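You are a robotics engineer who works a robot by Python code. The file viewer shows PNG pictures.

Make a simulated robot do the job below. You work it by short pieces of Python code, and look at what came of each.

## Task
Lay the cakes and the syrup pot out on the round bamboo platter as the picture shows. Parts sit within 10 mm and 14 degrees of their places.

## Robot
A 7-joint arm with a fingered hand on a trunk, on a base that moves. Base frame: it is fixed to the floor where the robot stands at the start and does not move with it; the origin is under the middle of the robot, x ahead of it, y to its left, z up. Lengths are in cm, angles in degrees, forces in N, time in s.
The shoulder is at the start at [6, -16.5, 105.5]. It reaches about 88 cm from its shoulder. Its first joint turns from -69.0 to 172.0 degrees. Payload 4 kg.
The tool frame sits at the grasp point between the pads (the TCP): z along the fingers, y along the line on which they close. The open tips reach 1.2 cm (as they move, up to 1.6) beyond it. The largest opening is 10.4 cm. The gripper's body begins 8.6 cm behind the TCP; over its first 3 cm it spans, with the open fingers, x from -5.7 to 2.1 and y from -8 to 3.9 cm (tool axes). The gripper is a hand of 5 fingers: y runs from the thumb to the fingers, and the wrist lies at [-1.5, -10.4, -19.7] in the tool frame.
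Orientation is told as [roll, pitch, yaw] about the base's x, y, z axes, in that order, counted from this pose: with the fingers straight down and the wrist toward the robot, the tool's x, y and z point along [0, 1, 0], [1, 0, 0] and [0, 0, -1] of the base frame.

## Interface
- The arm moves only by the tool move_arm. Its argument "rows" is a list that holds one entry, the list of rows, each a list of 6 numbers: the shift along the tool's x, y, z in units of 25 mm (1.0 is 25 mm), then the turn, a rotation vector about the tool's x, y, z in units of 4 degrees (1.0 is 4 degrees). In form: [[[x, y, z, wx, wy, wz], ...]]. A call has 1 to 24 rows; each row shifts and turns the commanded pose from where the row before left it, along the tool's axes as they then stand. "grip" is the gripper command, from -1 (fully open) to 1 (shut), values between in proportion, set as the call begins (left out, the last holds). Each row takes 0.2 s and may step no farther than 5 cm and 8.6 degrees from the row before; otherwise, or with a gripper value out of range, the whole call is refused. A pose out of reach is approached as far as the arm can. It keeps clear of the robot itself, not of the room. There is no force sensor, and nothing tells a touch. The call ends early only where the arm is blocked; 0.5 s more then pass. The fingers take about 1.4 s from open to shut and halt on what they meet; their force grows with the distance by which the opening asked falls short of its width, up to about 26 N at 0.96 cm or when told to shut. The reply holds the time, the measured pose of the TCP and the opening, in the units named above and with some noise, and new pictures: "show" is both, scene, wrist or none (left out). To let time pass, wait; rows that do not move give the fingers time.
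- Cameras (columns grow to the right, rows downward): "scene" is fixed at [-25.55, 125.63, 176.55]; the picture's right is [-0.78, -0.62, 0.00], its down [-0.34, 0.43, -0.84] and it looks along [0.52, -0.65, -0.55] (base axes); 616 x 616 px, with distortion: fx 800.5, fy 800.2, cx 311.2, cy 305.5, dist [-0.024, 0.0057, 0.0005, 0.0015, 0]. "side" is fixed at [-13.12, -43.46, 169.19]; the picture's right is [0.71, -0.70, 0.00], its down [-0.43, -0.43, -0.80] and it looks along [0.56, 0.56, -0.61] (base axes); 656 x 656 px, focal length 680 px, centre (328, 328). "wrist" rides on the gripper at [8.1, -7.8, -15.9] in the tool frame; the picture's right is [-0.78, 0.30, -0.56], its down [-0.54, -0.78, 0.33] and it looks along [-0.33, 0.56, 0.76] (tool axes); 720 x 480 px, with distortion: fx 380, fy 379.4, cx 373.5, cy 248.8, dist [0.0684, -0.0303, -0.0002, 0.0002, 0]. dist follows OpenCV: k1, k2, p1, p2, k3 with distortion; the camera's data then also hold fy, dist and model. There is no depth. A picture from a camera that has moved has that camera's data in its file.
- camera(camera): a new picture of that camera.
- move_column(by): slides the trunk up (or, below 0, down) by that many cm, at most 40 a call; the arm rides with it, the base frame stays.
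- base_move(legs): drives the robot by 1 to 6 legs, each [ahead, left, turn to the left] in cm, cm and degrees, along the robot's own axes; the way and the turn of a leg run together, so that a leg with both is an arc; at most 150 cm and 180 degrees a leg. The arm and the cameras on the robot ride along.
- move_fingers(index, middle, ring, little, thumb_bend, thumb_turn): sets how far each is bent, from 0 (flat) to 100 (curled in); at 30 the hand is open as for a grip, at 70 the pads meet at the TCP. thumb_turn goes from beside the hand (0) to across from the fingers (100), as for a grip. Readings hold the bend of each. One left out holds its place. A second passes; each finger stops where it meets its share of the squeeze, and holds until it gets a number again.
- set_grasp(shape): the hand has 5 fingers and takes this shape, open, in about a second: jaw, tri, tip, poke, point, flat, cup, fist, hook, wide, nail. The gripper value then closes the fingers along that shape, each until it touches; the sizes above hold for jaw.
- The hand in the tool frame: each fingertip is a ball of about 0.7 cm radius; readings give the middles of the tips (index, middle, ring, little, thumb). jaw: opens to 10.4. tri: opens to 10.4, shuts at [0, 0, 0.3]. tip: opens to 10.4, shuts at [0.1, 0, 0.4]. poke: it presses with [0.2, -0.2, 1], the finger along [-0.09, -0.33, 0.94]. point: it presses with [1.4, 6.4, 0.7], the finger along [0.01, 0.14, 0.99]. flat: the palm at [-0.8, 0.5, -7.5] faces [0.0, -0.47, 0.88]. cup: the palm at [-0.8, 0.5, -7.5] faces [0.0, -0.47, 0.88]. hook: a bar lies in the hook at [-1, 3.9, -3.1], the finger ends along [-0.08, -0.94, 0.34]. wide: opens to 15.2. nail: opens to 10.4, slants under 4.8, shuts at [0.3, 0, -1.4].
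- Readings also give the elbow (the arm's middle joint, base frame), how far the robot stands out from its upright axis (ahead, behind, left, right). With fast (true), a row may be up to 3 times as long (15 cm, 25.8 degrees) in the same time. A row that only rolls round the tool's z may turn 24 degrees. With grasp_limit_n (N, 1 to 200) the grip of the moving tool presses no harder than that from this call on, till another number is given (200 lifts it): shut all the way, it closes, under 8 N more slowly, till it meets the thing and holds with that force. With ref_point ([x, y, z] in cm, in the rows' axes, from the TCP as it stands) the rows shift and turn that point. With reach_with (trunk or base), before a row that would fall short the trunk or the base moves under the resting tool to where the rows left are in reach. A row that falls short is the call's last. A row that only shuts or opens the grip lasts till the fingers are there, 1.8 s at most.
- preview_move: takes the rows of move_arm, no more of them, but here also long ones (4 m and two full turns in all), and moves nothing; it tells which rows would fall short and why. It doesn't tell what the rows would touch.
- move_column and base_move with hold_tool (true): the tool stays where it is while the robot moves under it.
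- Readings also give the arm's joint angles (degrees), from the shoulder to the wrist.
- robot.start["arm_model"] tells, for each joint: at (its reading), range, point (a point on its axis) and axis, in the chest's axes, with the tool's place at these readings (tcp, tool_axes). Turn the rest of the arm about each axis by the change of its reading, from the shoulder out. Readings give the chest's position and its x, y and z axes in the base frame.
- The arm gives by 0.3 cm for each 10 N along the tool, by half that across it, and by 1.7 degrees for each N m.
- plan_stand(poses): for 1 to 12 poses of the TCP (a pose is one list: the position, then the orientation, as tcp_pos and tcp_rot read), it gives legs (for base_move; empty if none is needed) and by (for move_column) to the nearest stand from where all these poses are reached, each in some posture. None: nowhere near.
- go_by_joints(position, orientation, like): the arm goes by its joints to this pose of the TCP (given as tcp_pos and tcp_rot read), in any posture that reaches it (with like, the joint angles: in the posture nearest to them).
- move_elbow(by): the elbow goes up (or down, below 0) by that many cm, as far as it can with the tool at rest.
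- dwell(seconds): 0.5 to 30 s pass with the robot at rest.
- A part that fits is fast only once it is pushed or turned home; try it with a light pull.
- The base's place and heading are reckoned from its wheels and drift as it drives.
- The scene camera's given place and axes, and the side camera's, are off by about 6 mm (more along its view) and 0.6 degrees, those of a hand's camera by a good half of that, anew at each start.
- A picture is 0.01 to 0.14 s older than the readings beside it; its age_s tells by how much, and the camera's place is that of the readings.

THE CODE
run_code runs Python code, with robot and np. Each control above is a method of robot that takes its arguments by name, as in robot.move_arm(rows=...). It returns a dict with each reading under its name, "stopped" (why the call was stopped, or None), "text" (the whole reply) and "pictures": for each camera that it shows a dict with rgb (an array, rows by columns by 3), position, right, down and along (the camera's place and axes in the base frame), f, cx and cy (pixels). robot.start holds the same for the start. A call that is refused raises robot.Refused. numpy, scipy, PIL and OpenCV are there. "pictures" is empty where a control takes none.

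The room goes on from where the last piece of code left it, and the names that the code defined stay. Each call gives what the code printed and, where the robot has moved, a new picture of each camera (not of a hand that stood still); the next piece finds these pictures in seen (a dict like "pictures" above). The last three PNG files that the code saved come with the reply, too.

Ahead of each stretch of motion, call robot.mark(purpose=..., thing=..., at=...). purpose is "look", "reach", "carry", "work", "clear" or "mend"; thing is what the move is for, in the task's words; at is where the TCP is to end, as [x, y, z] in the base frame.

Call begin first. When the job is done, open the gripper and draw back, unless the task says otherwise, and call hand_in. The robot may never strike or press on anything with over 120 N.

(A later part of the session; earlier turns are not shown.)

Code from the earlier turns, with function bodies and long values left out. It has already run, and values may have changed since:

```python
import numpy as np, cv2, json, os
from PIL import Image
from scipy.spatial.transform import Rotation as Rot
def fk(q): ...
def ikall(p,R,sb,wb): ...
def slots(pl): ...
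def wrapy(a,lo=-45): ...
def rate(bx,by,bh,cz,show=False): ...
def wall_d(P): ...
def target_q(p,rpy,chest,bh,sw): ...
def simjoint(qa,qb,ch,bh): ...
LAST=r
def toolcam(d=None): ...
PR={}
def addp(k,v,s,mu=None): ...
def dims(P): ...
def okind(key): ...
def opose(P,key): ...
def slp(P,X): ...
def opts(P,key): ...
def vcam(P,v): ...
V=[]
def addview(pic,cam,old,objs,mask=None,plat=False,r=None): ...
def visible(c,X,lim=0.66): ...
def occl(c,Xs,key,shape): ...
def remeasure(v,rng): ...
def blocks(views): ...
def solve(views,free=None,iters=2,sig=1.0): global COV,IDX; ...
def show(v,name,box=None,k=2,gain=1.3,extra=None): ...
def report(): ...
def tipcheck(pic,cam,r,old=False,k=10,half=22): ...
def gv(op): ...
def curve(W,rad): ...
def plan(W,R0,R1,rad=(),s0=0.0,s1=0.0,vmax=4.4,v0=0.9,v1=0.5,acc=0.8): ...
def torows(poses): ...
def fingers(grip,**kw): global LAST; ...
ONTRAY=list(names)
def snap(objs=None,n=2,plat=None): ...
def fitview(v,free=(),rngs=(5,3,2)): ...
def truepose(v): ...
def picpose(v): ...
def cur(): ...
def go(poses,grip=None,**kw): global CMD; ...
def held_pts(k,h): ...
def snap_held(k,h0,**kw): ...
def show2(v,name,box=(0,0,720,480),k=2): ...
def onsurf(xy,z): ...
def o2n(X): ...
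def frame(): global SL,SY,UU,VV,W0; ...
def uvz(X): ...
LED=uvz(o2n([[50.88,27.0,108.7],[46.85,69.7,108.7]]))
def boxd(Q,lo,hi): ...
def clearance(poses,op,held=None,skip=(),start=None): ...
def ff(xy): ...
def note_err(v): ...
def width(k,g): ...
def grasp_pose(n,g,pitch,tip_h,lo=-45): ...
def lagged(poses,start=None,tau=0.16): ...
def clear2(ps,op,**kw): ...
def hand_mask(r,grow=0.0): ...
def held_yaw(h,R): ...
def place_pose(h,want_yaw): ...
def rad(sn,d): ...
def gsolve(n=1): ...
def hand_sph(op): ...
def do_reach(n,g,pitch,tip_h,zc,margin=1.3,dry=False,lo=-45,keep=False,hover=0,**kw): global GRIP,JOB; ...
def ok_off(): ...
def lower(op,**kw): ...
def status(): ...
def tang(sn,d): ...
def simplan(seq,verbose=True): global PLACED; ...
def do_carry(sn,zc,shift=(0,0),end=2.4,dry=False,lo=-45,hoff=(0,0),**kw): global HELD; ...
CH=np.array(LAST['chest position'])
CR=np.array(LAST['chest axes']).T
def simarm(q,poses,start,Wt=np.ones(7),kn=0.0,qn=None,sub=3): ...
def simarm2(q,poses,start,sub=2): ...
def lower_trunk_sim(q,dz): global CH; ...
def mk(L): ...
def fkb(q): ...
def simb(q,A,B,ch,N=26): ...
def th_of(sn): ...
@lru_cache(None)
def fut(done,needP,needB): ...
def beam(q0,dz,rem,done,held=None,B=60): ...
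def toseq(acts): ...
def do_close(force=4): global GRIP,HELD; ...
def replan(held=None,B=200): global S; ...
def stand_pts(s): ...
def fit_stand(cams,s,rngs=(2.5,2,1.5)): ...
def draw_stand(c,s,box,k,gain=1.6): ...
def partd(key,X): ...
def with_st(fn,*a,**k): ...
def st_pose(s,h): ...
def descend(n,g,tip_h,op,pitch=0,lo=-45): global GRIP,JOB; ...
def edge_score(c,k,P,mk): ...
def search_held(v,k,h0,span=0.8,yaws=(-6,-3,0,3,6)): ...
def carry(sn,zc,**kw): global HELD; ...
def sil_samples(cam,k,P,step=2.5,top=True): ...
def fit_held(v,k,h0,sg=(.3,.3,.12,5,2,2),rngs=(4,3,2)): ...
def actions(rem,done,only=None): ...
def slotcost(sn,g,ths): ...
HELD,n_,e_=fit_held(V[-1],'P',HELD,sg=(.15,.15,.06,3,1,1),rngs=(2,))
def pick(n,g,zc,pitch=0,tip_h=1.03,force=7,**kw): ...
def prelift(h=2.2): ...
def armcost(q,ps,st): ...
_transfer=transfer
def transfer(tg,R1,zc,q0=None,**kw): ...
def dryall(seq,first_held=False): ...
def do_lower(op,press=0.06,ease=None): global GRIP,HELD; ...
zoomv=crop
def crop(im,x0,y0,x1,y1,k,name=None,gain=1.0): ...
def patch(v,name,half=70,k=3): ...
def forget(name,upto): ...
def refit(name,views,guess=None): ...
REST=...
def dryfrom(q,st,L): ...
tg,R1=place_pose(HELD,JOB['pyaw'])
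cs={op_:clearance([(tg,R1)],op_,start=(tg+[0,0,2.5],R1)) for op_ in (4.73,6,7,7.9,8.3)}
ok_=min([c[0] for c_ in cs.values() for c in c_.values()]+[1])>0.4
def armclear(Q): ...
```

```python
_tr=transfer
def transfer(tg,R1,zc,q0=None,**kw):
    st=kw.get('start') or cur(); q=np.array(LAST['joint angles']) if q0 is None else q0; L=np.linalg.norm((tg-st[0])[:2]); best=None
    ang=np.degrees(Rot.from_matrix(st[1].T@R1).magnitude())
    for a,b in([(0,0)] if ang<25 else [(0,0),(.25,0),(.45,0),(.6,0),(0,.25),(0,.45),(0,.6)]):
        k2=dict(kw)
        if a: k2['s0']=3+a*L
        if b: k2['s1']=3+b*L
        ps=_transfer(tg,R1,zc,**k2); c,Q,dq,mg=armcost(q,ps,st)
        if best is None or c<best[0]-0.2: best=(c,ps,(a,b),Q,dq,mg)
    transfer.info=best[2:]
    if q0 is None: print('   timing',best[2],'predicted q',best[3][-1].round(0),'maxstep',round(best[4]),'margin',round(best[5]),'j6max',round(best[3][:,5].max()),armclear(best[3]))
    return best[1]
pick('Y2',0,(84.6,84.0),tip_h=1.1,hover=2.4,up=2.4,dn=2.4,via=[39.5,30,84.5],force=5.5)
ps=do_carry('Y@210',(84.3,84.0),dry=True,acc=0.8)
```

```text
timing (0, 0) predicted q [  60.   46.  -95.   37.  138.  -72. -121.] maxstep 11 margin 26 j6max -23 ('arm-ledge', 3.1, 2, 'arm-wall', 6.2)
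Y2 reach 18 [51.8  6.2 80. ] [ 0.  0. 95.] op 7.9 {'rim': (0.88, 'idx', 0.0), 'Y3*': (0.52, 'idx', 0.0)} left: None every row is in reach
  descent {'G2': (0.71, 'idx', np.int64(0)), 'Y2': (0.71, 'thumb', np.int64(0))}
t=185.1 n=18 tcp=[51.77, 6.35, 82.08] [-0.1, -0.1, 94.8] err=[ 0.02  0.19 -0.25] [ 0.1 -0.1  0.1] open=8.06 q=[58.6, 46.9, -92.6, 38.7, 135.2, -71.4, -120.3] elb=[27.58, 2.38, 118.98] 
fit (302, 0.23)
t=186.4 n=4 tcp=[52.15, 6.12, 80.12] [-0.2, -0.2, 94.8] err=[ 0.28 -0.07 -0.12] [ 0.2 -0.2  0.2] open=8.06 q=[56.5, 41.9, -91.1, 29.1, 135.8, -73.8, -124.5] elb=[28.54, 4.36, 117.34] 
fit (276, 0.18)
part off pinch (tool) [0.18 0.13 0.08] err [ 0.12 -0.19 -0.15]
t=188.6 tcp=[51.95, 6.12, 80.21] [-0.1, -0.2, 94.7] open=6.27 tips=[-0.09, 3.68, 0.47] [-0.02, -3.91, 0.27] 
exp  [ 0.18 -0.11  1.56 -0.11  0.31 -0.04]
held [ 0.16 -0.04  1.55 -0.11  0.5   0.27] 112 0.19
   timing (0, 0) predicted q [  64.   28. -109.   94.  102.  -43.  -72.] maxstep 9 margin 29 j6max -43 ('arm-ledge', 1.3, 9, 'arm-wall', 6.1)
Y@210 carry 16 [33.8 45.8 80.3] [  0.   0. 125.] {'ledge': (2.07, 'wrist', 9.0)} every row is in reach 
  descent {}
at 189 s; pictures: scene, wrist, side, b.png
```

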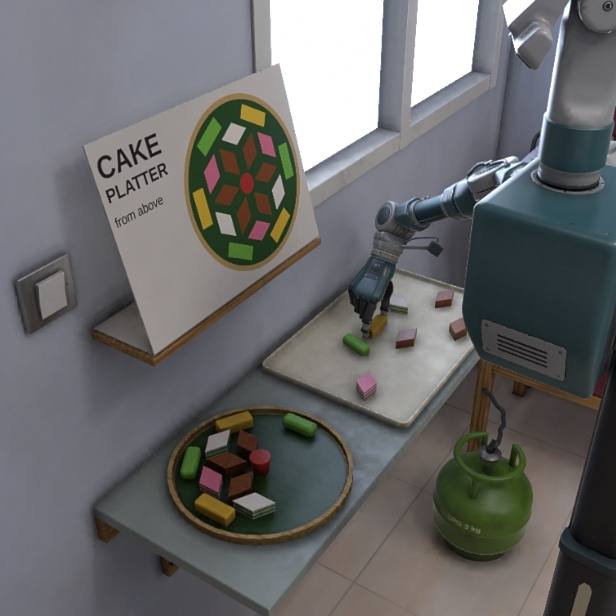

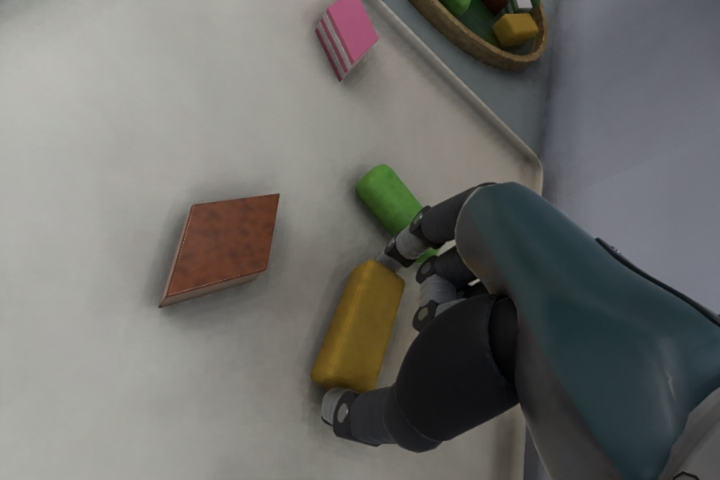

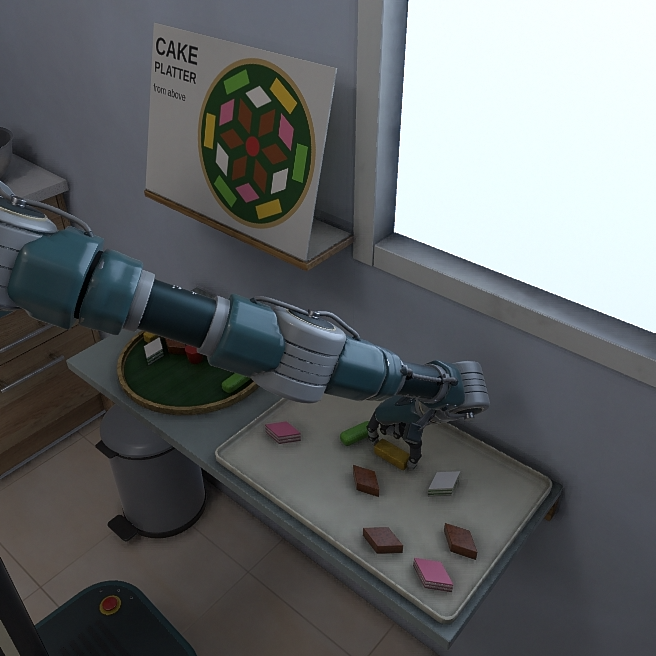

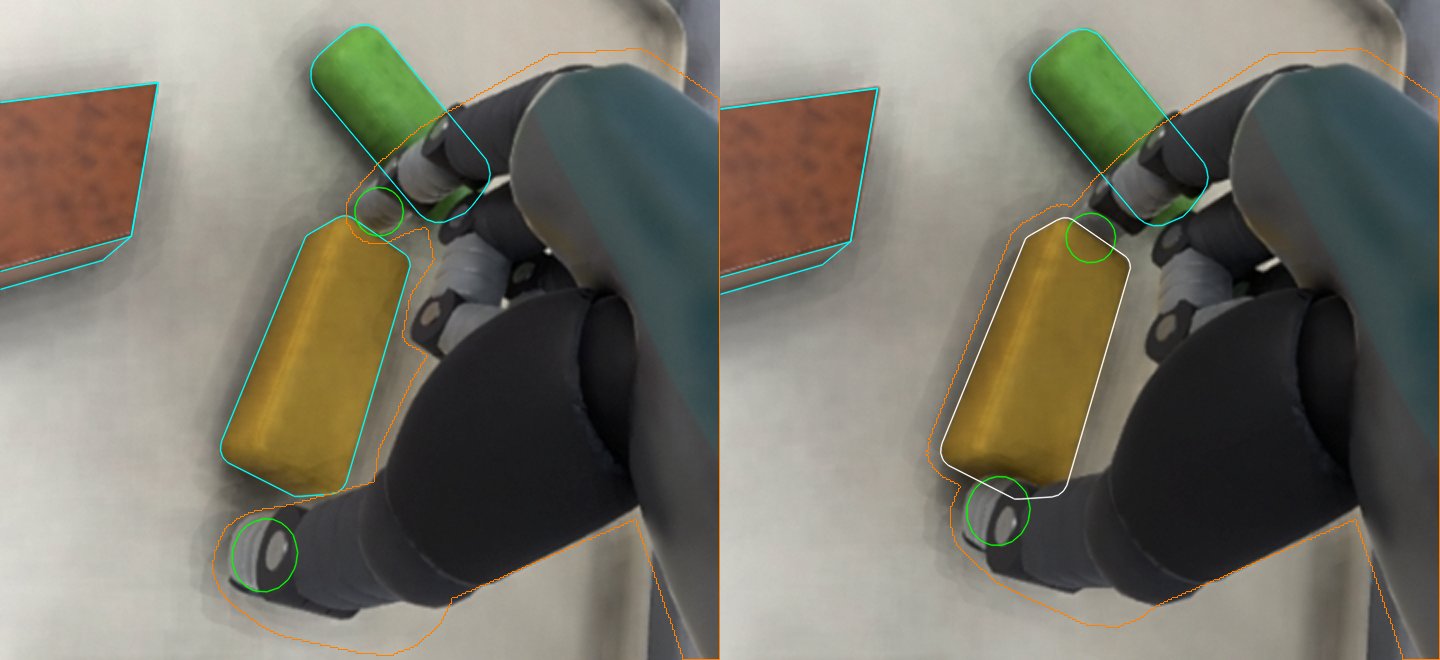

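```python
ps=do_carry('Y@210',(84.3,84.0),dry=True,acc=0.8,via=[37.5,25,84.4])
assert armclear(transfer.info[1])[1]>3
carry('Y@210',(84.3,84.0),via=[37.5,25,84.4])
```

```text
timing (0, 0) predicted q [  63.   29. -107.   94.  101.  -44.  -72.] maxstep 11 margin 29 j6max -44 ('arm-ledge', 3.8, 10, 'arm-wall', 6.1)
Y@210 carry 16 [33.8 45.8 80.3] [  0.   0. 125.] {} every row is in reach 
  descent {}
   timing (0, 0) predicted q [  63.   29. -107.   94.  101.  -44.  -72.] maxstep 11 margin 29 j6max -44 ('arm-ledge', 3.8, 10, 'arm-wall', 6.1)
Y@210 carry 16 [33.8 45.8 80.3] [  0.   0. 125.] {} every row is in reach 
  descent {}
t=192.9 n=16 tcp=[33.9, 45.63, 82.56] [0.0, 0.0, 125.1] err=[ 0.03 -0.25  0.01] [0.  0.  0.3] open=6.27 q=[65.3, 28.3, -110.6, 94.4, 103.1, -41.8, -72.4] elb=[33.74, 11.18, 118.37] 
held [ 0.21 -0.08  1.49 -0.29  1.24  1.87] 112 0.14
fit (85, 0.16)
err [ 0.06 -0.22  0.08] slip [ 0.05 -0.04 -0.06 -0.17  0.74  1.6 ]
at 193 s; pictures: scene, wrist, side, a.png
```

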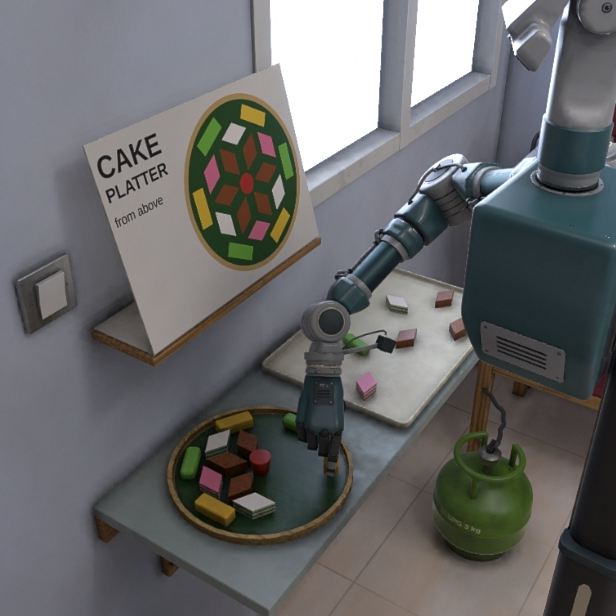

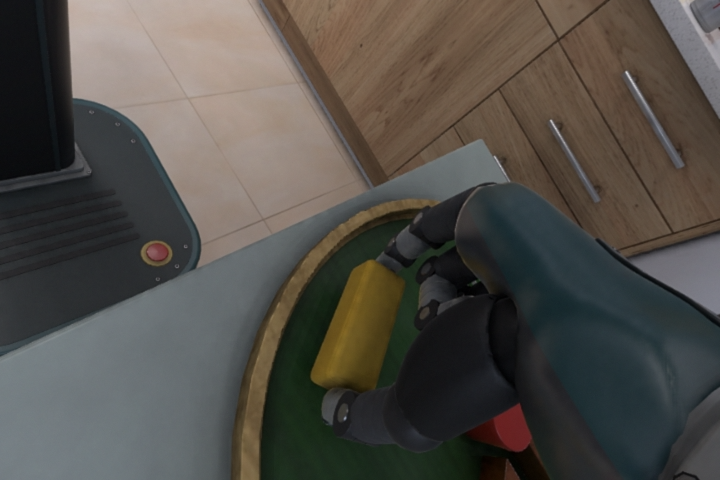

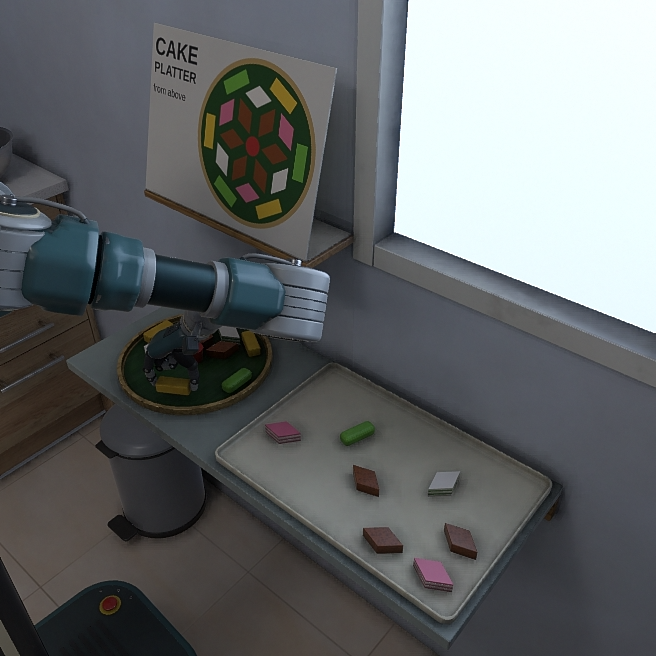

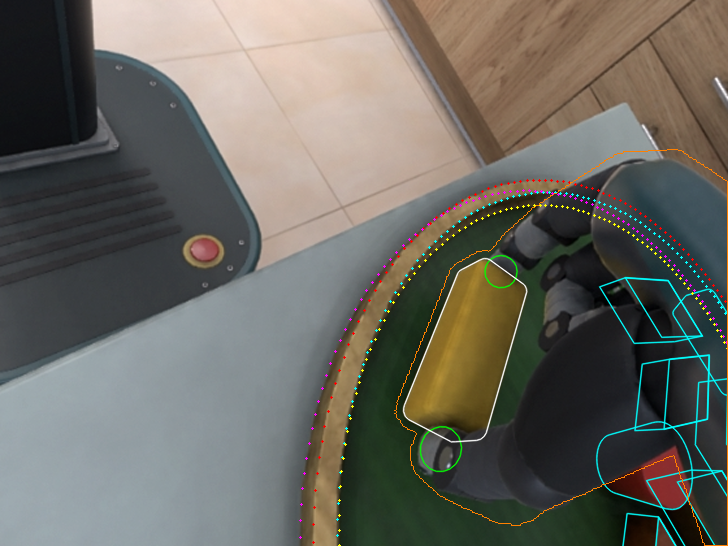

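```python
lower(7.9); gsolve()
for via in (None,[40,30,84.5]):
    ps=do_reach('G2',0,0,1.1,(84.6,84.0),dry=True,up=2.4,dn=2.4,via=via); print(transfer.info[1][::3].round(0))
```

```text
lower [-0.15  0.25 -2.5 ] turn -0.1 {}
t=194.3 n=5 tcp=[33.68, 45.9, 80.07] [0.0, 0.0, 125.1] err=[-0.04 -0.22  0.02] [0.  0.  0.4] open=6.27 q=[63.0, 26.6, -111.5, 90.8, 103.6, -40.2, -75.0] elb=[33.25, 12.4, 117.45] 
t=195.8 tcp=[33.68, 45.92, 80.04] [0.0, 0.0, 125.1] open=8.1 tips=[0.0, 4.57, 0.39] [-0.01, -4.75, 0.3] 
fit (156, 0.22)
Y2 placed: off slot [-0.14 -0.02] deg 0.5
   timing (0, 0) predicted q [ 35.  57. -73.  92.  16. -47.  79.] maxstep 14 margin 31 j6max -19 ('arm-ledge', 4.1, 3, 'arm-wall', 15.9)
G2 reach 24 [51.3 13.8 80. ] [  0.   0. -13.] op 7.9 {'G2': (0.72, 'thumb', 23.0)} left: (0.55, 'thumb', 0.0) every row is in reach
[[  64.   27. -111.   92.  104.  -41.  -74.]
 [  68.   36. -112.  100.  102.  -36.  -63.]
 [  70.   46. -115.  103.   93.  -24.  -44.]
 [  67.   53. -112.  106.   65.  -19.   -5.]
 [  52.   60.  -95.  107.   39.  -27.   27.]
 [  42.   61.  -82.  107.   24.  -36.   52.]
 [  38.   61.  -76.  104.   19.  -46.   70.]
 [  36.   58.  -73.   95.   18.  -48.   79.]]
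   timing (0, 0) predicted q [ 35.  57. -72.  92.  16. -47.  79.] maxstep 14 margin 31 j6max -19 ('arm-ledge', 4.3, 2, 'arm-wall', 15.9)
G2 reach 24 [51.3 13.8 80. ] [  0.   0. -13.] op 7.9 {'G2': (0.72, 'thumb', 23.0)} left: (0.55, 'thumb', 0.0) every row is in reach
[[  64.   27. -111.   92.  104.  -41.  -74.]
 [  68.   37. -112.  101.  101.  -36.  -63.]
 [  70.   47. -115.  105.   91.  -24.  -42.]
 [  65.   56. -111.  108.   62.  -20.   -4.]
 [  50.   62.  -94.  110.   37.  -27.   28.]
 [  40.   63.  -82.  109.   23.  -36.   53.]
 [  37.   62.  -75.  105.   18.  -46.   71.]
 [  36.   58.  -72.   95.   18.  -48.   78.]]
at 196 s; pictures: scene, wrist, side, a.png
```

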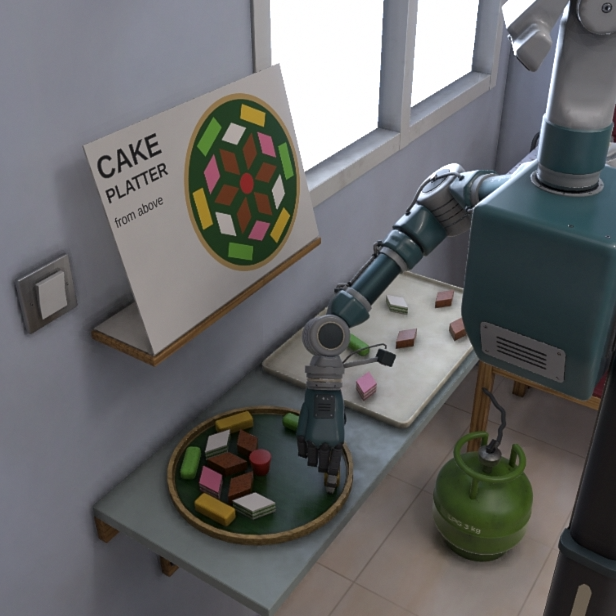

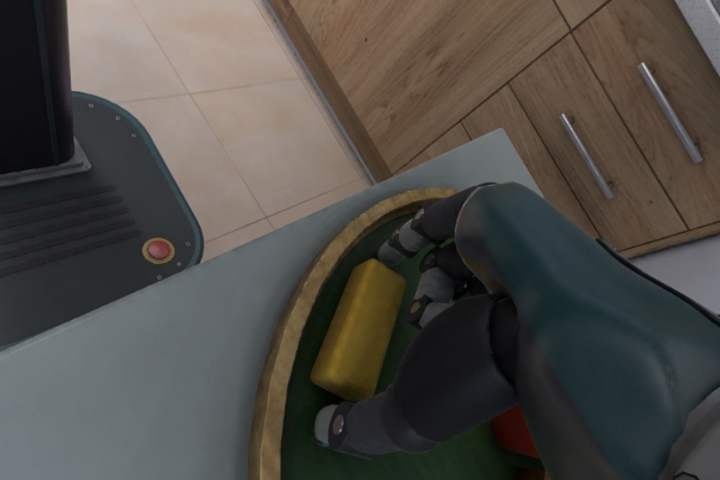

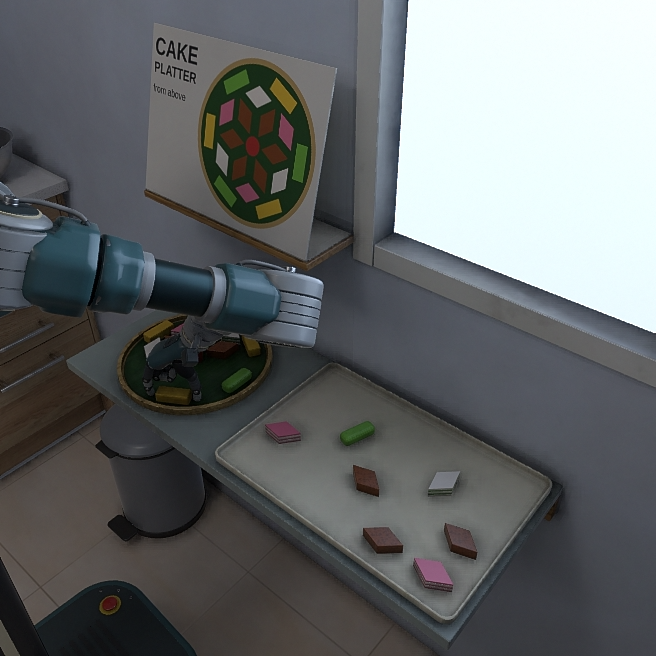

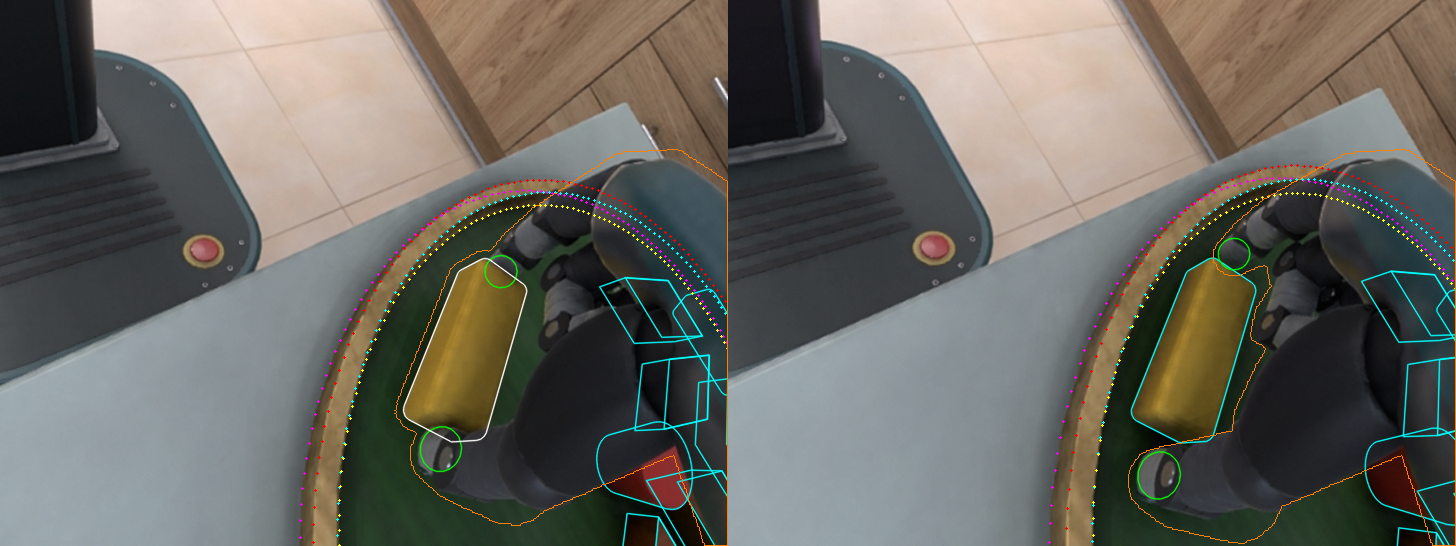

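```python
pick('G2',0,(84.6,84.0),tip_h=1.1,hover=2.4,up=2.4,dn=2.4,force=4)
ps=do_carry('G@150',(84.3,84.2),dry=True,acc=0.8)
```

```text
timing (0, 0) predicted q [ 37.  59. -73.  96.  18. -49.  78.] maxstep 14 margin 31 j6max -19 ('arm-ledge', 4.1, 3, 'arm-wall', 15.9)
G2 reach 23 [51.3 13.8 80. ] [  0.   0. -13.] op 7.9 {} left: (0.55, 'thumb', 0.0) every row is in reach
  descent {'G2': (0.72, 'thumb', np.int64(0))}
t=200.9 n=23 tcp=[51.18, 13.91, 82.36] [0.1, 0.0, -13.1] err=[-0.08  0.06 -0.12] [ 0.1 -0.   0.3] open=8.1 q=[36.0, 59.0, -71.9, 97.1, 17.9, -49.5, 78.0] elb=[18.09, -2.69, 116.73] 
fit (96, 0.12)
t=201.9 n=4 tcp=[51.33, 13.9, 80.07] [0.1, 0.0, -13.0] err=[-0.07  0.19  0.  ] [ 0.1 -0.   0.5] open=8.1 q=[34.4, 56.7, -71.9, 92.8, 15.9, -46.9, 78.6] elb=[18.21, -2.24, 115.29] 
fit (77, 0.18)
part off pinch (tool) [-0.06 -0.02  0.1 ] err [-0.09  0.14  0.05]
t=203.5 tcp=[51.32, 13.86, 80.08] [0.1, 0.0, -13.0] open=6.29 tips=[-0.02, 3.67, 0.4] [-0.03, -3.97, 0.28] 
exp  [-0.06 -0.1   1.58 -0.47  0.02 -0.16]
held [-0.04  0.11  1.58 -0.45  0.01 -0.12] 101 0.16
   timing (0, 0) predicted q [ 45.  19. -96. 103.  23. -49.  35.] maxstep 5 margin 30 j6max -48 ('arm-ledge', 9.0, 4, 'arm-wall', 17.9)
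G@150 carry 18 [32.6 57.6 80.3] [ 0.  0. 65.] {} every row is in reach 
  descent {}
at 203 s; pictures: scene, wrist, side, b.png
```

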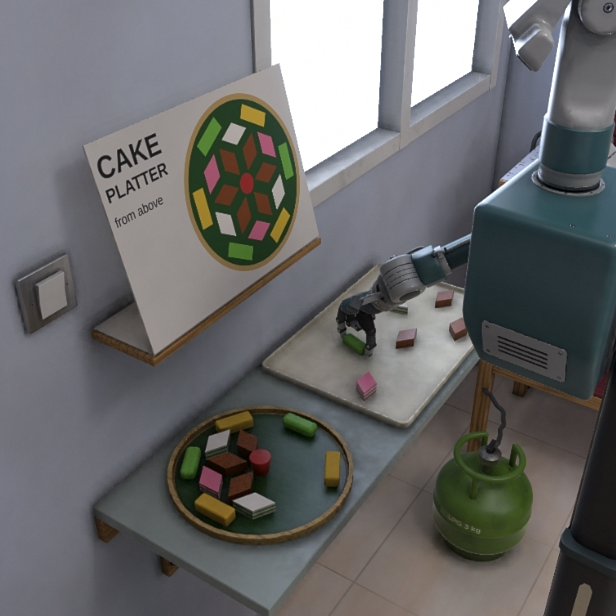

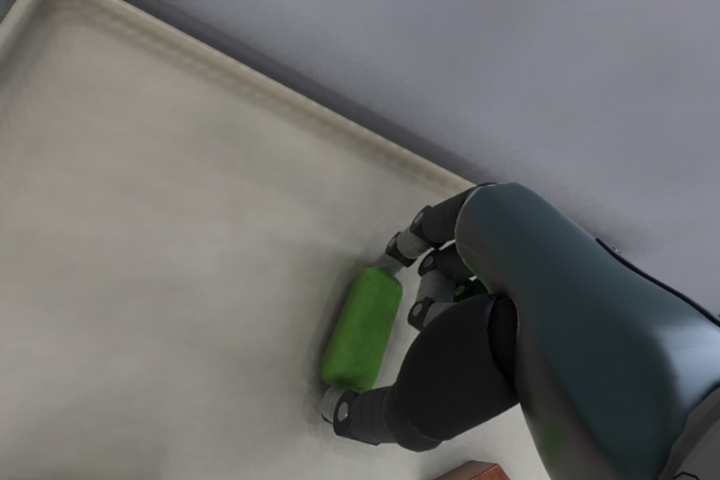

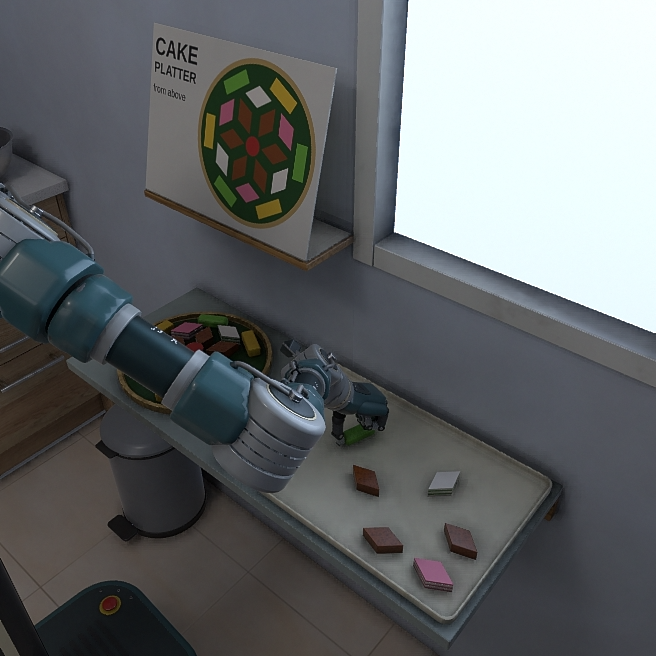

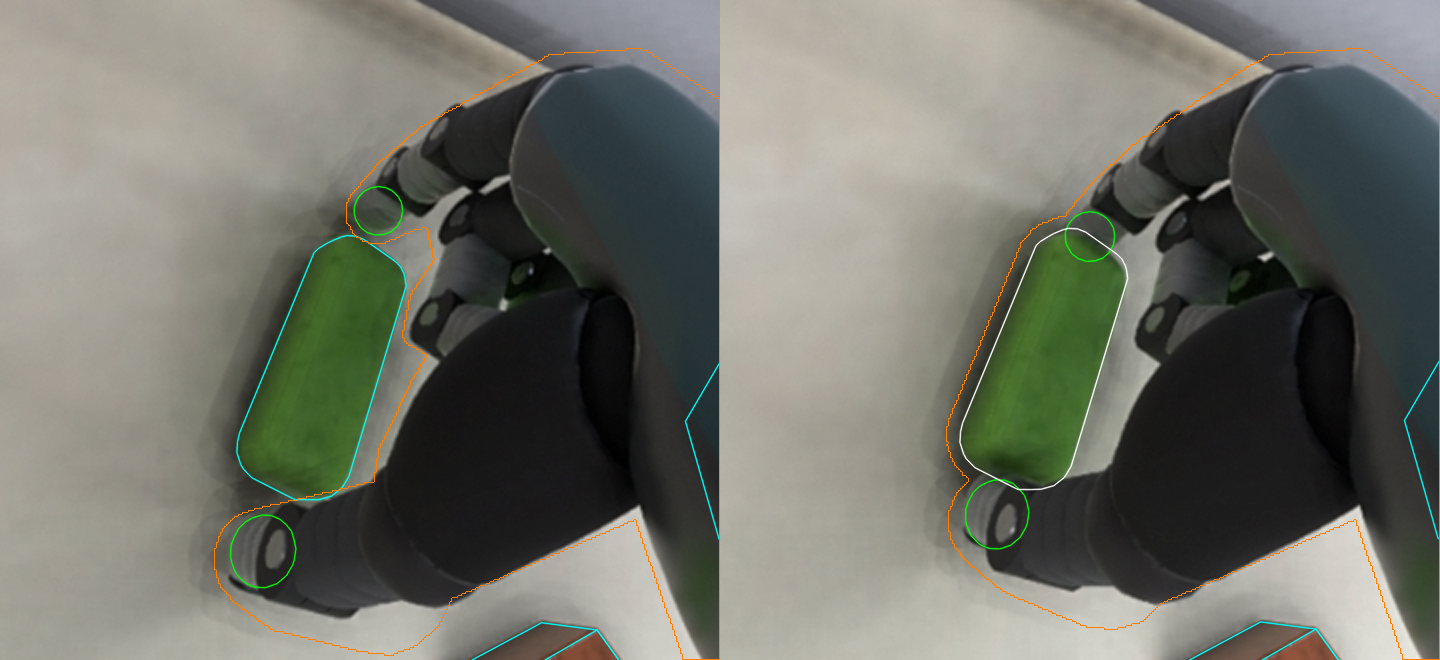

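```python
HELD[1]=-0.13; JOB['h0']=HELD.copy(); JOB['w']=5.95
carry('G@150',(84.3,84.2))
print(HELD.round(2),LAST['fingertips'])
```

```text
timing (0, 0) predicted q [ 45.  19. -96. 103.  23. -49.  35.] maxstep 5 margin 30 j6max -48 ('arm-ledge', 9.0, 4, 'arm-wall', 17.9)
G@150 carry 18 [32.7 57.9 80.3] [ 0.  0. 65.] {} every row is in reach 
  descent {}
t=207.5 n=18 tcp=[32.54, 57.85, 82.59] [0.1, 0.1, 65.1] err=[-0.23 -0.15 -0.03] [-0.   0.1  0. ] open=5.35 q=[45.5, 19.1, -97.1, 102.9, 22.5, -48.9, 36.0] elb=[29.22, 16.36, 108.76] 
held [ 0.06 -0.3   1.5  -0.34  0.16  0.61] 87 0.5
fit (81, 0.2)
err [-0.2  -0.27 -0.12] slip [ 0.1  -0.17 -0.09  0.11  0.15  0.73]
Traceback (most recent call last):
  File "code104", line 2, in <module>
    carry('G@150',(84.3,84.2))
    ~~~~~^^^^^^^^^^^^^^^^^^^^^
  File "code65", line 7, in carry
    assert abs(LAST['opening']-JOB['w'])<0.5,'grip changed'
           ^^^^^^^^^^^^^^^^^^^^^^^^^^^^^^^^^
AssertionError: grip changed
at 208 s; pictures: scene, wrist, side, a.png
```

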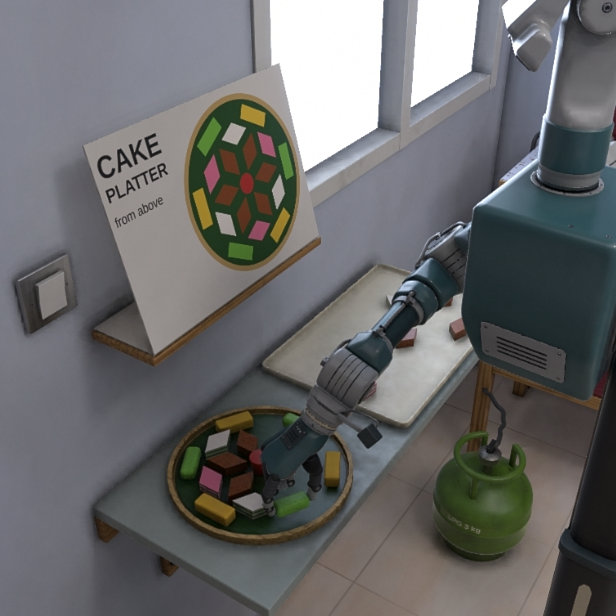

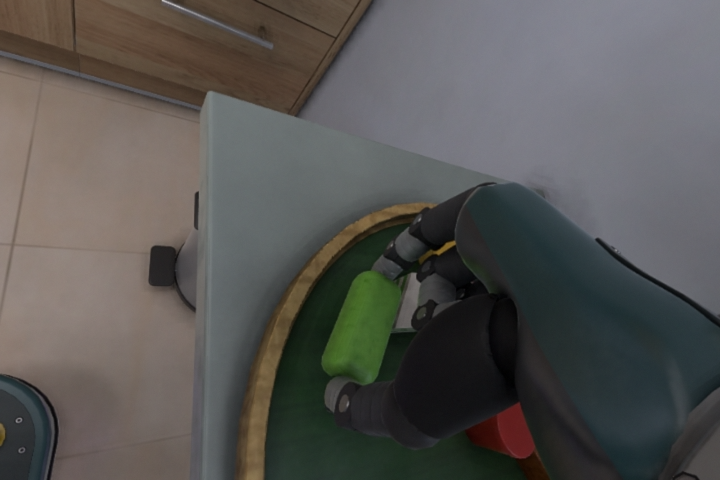

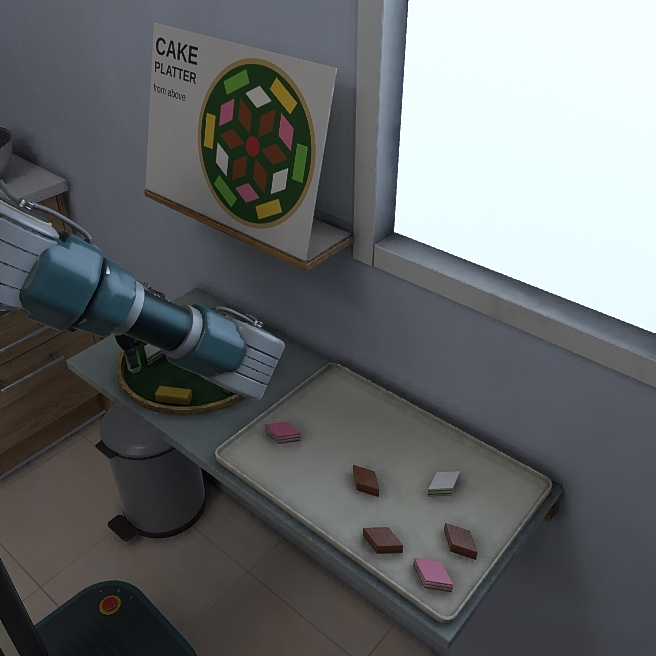

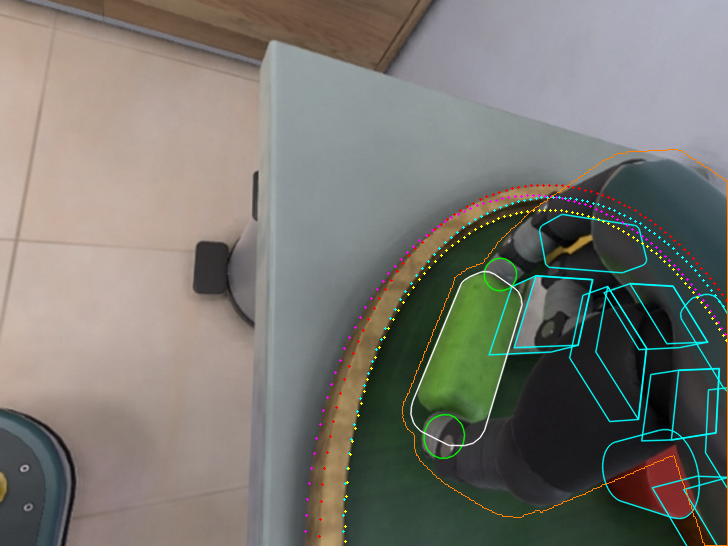

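```python
ft=LAST['fingertips']; HELD[1]=(ft[0][1]+ft[4][1])/2; HELD[2]=1.55; print(HELD.round(2))
lower(7.9,ease=3); gsolve(); status()
Image.fromarray((255*(np.hstack([zoomv(v,(300,230,440,440),3) for v in V[-4:]])/255.)**0.7).astype(np.uint8)).save('c.png')
```

```text
[ 0.06 -0.01  1.55 -0.34  0.16  0.61]
lower [ 0.16 -0.03 -2.29] turn -0.3 {}
t=208.6 n=4 tcp=[32.75, 57.73, 80.32] [0.1, 0.0, 65.1] err=[-0.19 -0.25 -0.01] [0.  0.1 0.3] open=5.4 q=[43.8, 18.6, -97.4, 99.3, 21.3, -45.9, 35.4] elb=[28.78, 16.5, 108.07] 
t=210.2 tcp=[32.74, 57.74, 80.36] [0.1, 0.0, 65.1] open=8.2 tips=[0.07, 4.8, 0.41] [-0.01, -4.86, 0.28] 
fit (177, 0.25)
G2 placed: off slot [0.03 0.01] deg -0.1
Pot* Pot     off [-0.03  0.01] = 0.03 cm, 0.0 deg
Y1*  Y@330   off [-0.21  0.13] = 0.25 cm, -0.0 deg
G1*  G@30    off [-0.14  0.05] = 0.14 cm, -0.2 deg
B1*  B@330   off [0.02 0.  ] = 0.02 cm, -0.8 deg
W1*  W@0     off [ 0.31 -0.05] = 0.32 cm, -0.0 deg
B3*  B@30    off [0.06 0.02] = 0.06 cm, -1.3 deg
P4*  P@60    off [-0.05 -0.01] = 0.05 cm, 0.2 deg
B2*  B@90    off [-0.29  0.14] = 0.32 cm, 1.2 deg
Y3*  Y@90    off [ 0.2  -0.03] = 0.21 cm, 0.4 deg
G3*  G@270   off [ 0.02 -0.07] = 0.08 cm, 1.3 deg
W3*  W@120   off [0.01 0.06] = 0.06 cm, 0.1 deg
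Y2*  Y@210   off [-0.14 -0.02] = 0.14 cm, 0.5 deg
G2*  G@150   off [0.04 0.  ] = 0.04 cm, -0.1 deg
at 210 s; pictures: scene, wrist, side, a.png, c.png
```

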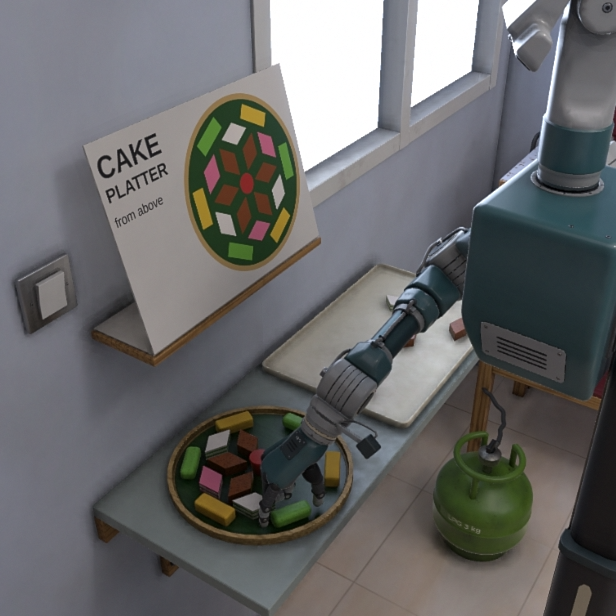

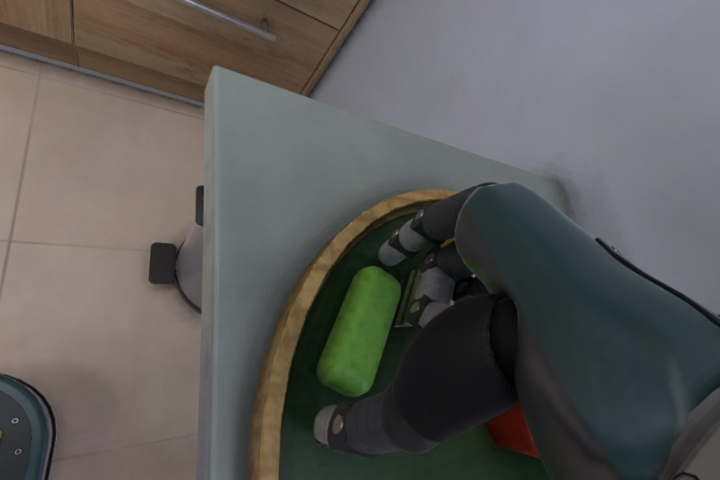

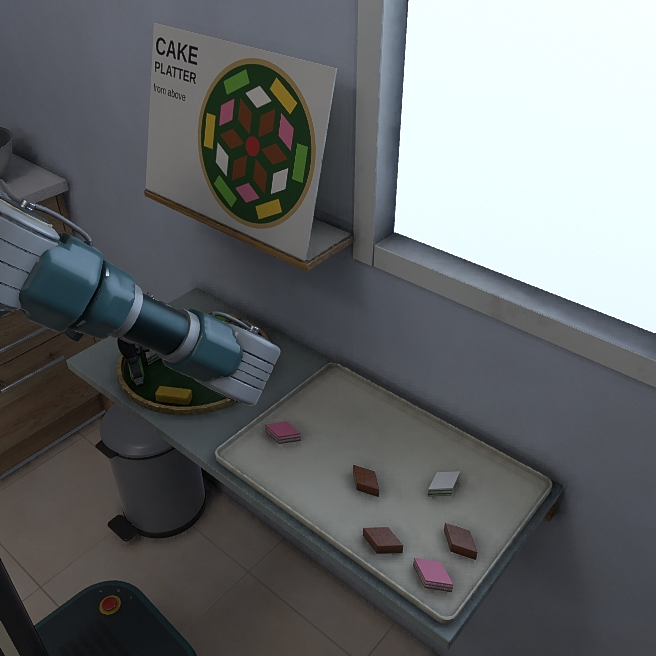

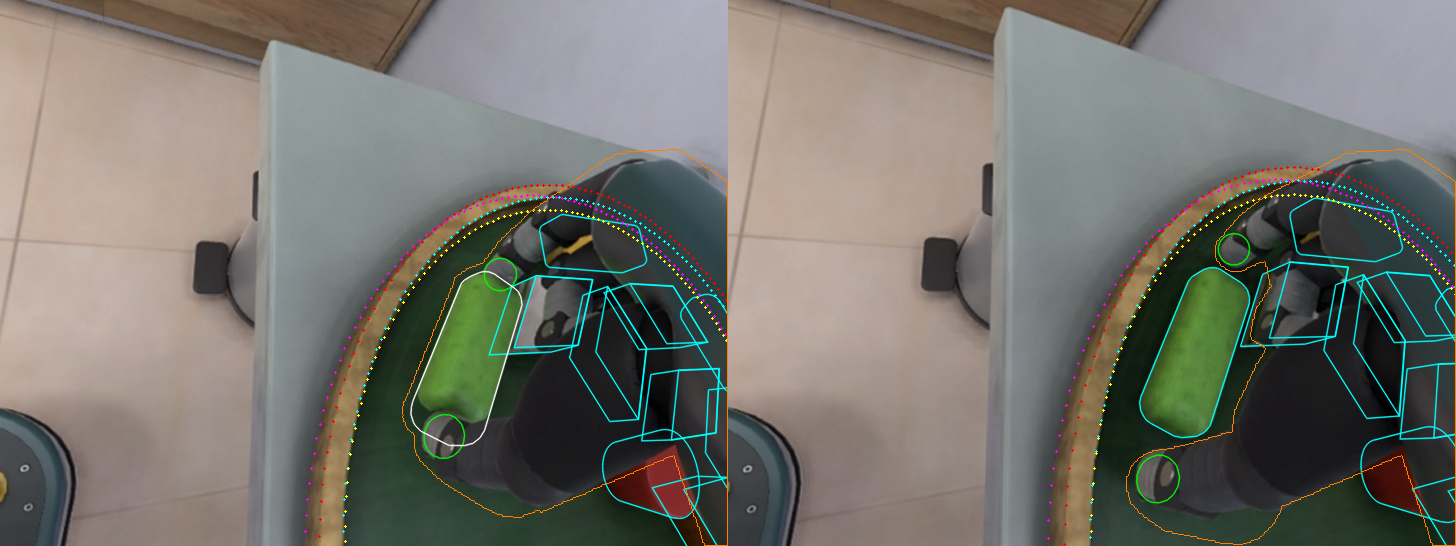

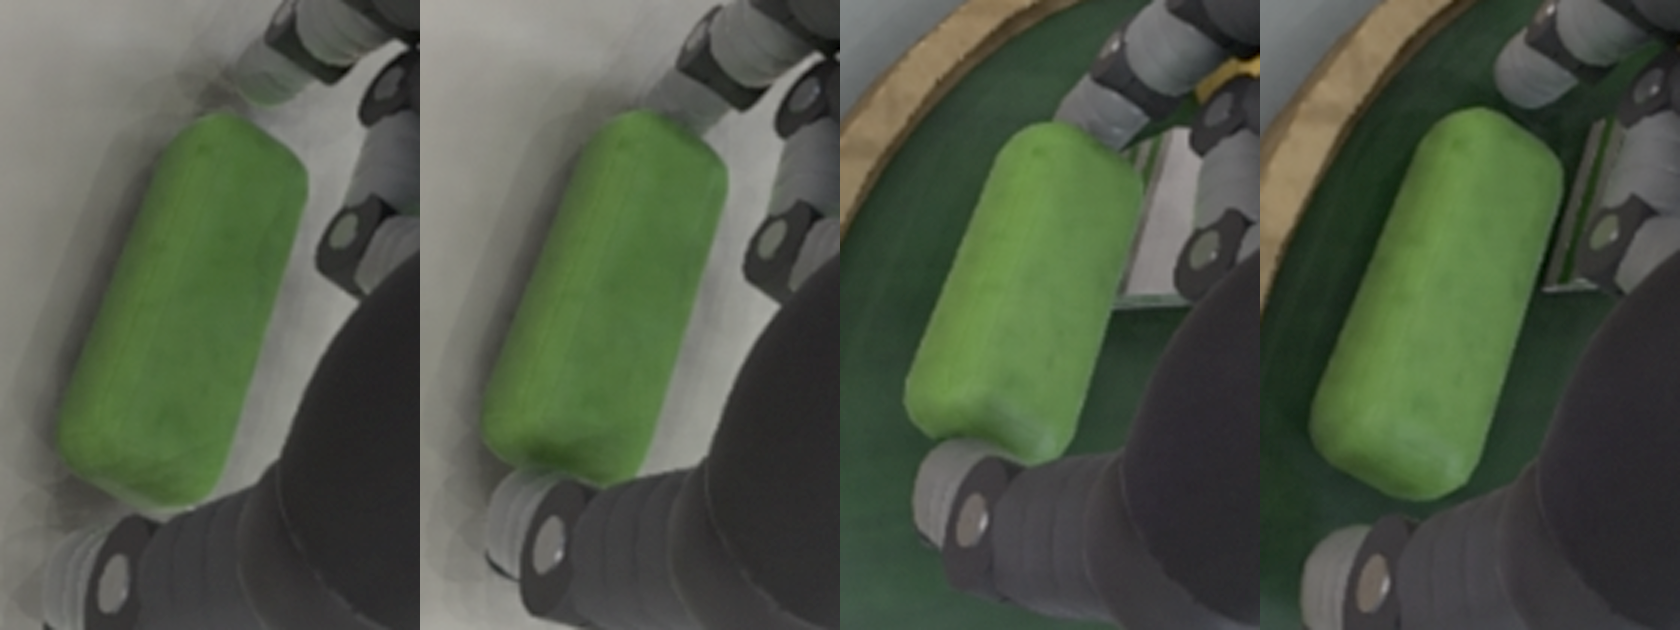

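```python
Z0=np.zeros(2)
simplan([('P1','P@300',-60,Z0,1.03,-45),('B6','B@150',60,tang('B@150',0.15),1.03,-45),('B4','B@270',-60,Z0,1.03,-45),('P3','P@180',60,Z0,1.03,-45),('B5','B@210',60,tang('B@210',0.1),1.03,-45),('W2','W@240',60,rad('W@240',0.35)+tang('W@240',-0.2),1.1,-45)])
dryfrom(np.array(LAST['joint angles']),cur(),REST[2:])
for n in ONTRAY: print(n,opose(PR,n).round(1))
```

```text
P1 P@300 -25 0.0 {'Y1*': (0.53, 'idx')} {'Y1*': (0.51, 'idx')} {'Y1*': (0.51, 'idx')}
B6 B@150 35 0.15 {'B2*': (0.46, 'idx')} {'B2*': (0.15, 'idx')} {'B2*': (-0.11, 'idx')}
B4 B@270 35 0.0 {'B1*': (0.5, 'idx')} {'B1*': (0.18, 'idx')} {'B1*': (-0.08, 'idx')}
P3 P@180 -25 0.0 {} {} {'G2*': (0.65, 'thumb')}
B5 B@210 95 0.1 {'B6*': (0.44, 'idx')} {'B6*': (0.14, 'idx')} {'B6*': (-0.12, 'idx')}
W2 W@240 35 0.4 {'Y2*': (0.68, 'thumb'), 'B4*': (0.25, 'idx')} {'Y2*': (0.64, 'thumb'), 'B4*': (0.0, 'idx')} {'Y2*': (0.61, 'thumb'), 'B4*': (-0.18, 'idx')}
P1     yaw   57 n=15 (0, 0) q=[  68.   58. -122.   98.   69.   -7.   -5.] margin 25 maxstep 9 j6max -7 elbow [ 24.  -3. 124.] maxx 29
P@300  yaw  -25 n=19 (0.45, 0) q=[ 36.  14. -76.  85.   1. -87.  97.] margin 25 maxstep 13 j6max -8 elbow [ 26.  19. 105.] maxx 26
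B6     yaw  -37 n=20 (0, 0) q=[ 26.  72. -66.  73.  30. -29.  81.] margin 23 maxstep 7 j6max -29 elbow [ 13.  -7. 121.] maxx 26
B@150  yaw   35 n=22 (0, 0) q=[ 34.  18. -84.  97.   6. -60.  56.] margin 27 maxstep 6 j6max -29 elbow [ 24.  17. 105.] maxx 25
B4     yaw   23 n=18 (0, 0) q=[  50.   73. -101.   88.   66.   -5.   11.] margin 29 maxstep 12 j6max -5 elbow [ 15.  -7. 124.] maxx 25
B@270  yaw   35 n=16 (0, 0) q=[ 39.  29. -83.  97.  15. -50.  50.] margin 34 maxstep 13 j6max -6 elbow [ 25.  11. 108.] maxx 26
P3     yaw  -25 n=20 (0, 0) q=[ 16.  82. -69.  81.   7. -15. 101.] margin 28 maxstep 6 j6max -15 elbow [  9.  -8. 125.] maxx 26
P@180  yaw  -25 n=21 (0, 0) q=[  24.    7.  -81.   95.  -11. -102.  104.] margin 8 maxstep 9 j6max -15 elbow [ 20.  23. 101.] maxx 20
B5     yaw  -13 n=19 (0, 0) q=[ 17.  82. -73.  94.  -6. -20. 105.] margin 8 maxstep 10 j6max -20 elbow [  9.  -8. 126.] maxx 20
B@210  yaw   95 n=22 (0, 0) q=[  63.   25. -112.   89.   86.  -25.  -35.] margin 30 maxstep 11 j6max -21 elbow [ 34.  13. 117.] maxx 34
W2     yaw   48 n=19 (0, 0) q=[  49.   52.  -82.   30.  146.  -54. -100.] margin 18 maxstep 10 j6max -26 elbow [ 24.  -0. 117.] maxx 34
W@240  yaw   35 n=18 (0, 0) q=[ 43.  35. -94. 105.   9. -51.  63.] margin 17 maxstep 39 j6max -5 elbow [ 26.   8. 111.] maxx 26
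P1 [ 41.8  23.6  78.6 116.7]
W2 [ 53.   -4.3  78.6 -12.1]
B4 [44.2  5.4 78.6 82.7]
B5 [ 37.4  -4.4  78.6 106.9]
B6 [ 45.7 -12.9  78.6  82.7]
P3 [ 38.1 -13.5  78.6  94.7]
at 210 s; pictures: none, as the robot has not moved
```

```python
ps=do_reach('P1',-60,0,1.03,(84.6,84.0),dry=True,hover=2.2,up=2.4,dn=2.2); print(transfer.info[1].round(0))
q1=transfer.info[1][-1]; tg,R1=grasp_pose('P1',-60,0,1.03); print(simarm2(q1,[(tg+[0,0,1],R1),(tg,R1)],ps[-1]).round(0))
print('alt g=60'); dryfrom(np.array(LAST['joint angles']),cur(),[('P1','P@300',60)]+REST[3:4])
simplan([('P1','P@300',60,Z0,1.03,-45)])
```

```text
timing (0, 0) predicted q [  71.   60. -122.  101.   69.   -9.   -5.] maxstep 8 margin 25 j6max -9 ('arm-ledge', 10.5, 8, 'arm-wall', 21.3)
P1 reach 13 [41.9 23.7 80. ] [ 0.  0. 57.] op 4.73 {} left: (0.47, 'thumb', 0.0) every row is in reach
  descent {'P1': (0.7, 'thumb', np.int64(0))}
[[  45.   18.  -97.  100.   22.  -47.   36.]
 [  46.   19.  -96.  103.   23.  -49.   36.]
 [  47.   22.  -96.  107.   25.  -50.   36.]
 [  48.   28.  -96.  109.   26.  -48.   34.]
 [  49.   35.  -96.  112.   27.  -44.   33.]
 [  51.   42.  -97.  113.   30.  -39.   30.]
 [  52.   48.  -99.  113.   33.  -34.   27.]
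 [  55.   54. -101.  112.   38.  -28.   22.]
 [  59.   58. -105.  110.   45.  -23.   16.]
 [  63.   61. -110.  108.   53.  -18.    9.]
 [  67.   62. -115.  105.   61.  -14.    2.]
 [  71.   61. -120.  103.   67.  -11.   -4.]
 [  71.   60. -122.  101.   69.   -9.   -5.]]
[[  69.   59. -122.   99.   69.   -8.   -5.]
 [  68.   58. -122.   98.   69.   -6.   -5.]]
alt g=60
P1     yaw   -3 n=16 (0, 0) q=[ 27.  56. -75. 110.   2. -56.  84.] margin 25 maxstep 5 j6max -47 elbow [ 16.  -2. 114.] maxx 29
P@300  yaw   95 n=18 (0, 0) q=[  61.   24. -101.   70.  110.  -37.  -67.] margin 29 maxstep 20 j6max -22 elbow [ 34.  13. 116.] maxx 34
B6     yaw  -37 n=25 (0, 0) q=[ 35.  73. -79.  73.  29. -27.  87.] margin 33 maxstep 16 j6max -15 elbow [ 14.  -7. 122.] maxx 34
B@150  yaw   35 n=22 (0, 0) q=[ 41.  18. -93.  97.   7. -60.  63.] margin 27 maxstep 6 j6max -28 elbow [ 27.  17. 107.] maxx 28
P1 P@300 95 0.0 {'B1*': (-0.06, 'idx')} {'B1*': (-0.19, 'idx')} {'B1*': (-0.58, 'idx'), 'G3*': (0.64, 'thumb')}
at 210 s; pictures: scene, wrist, side
```

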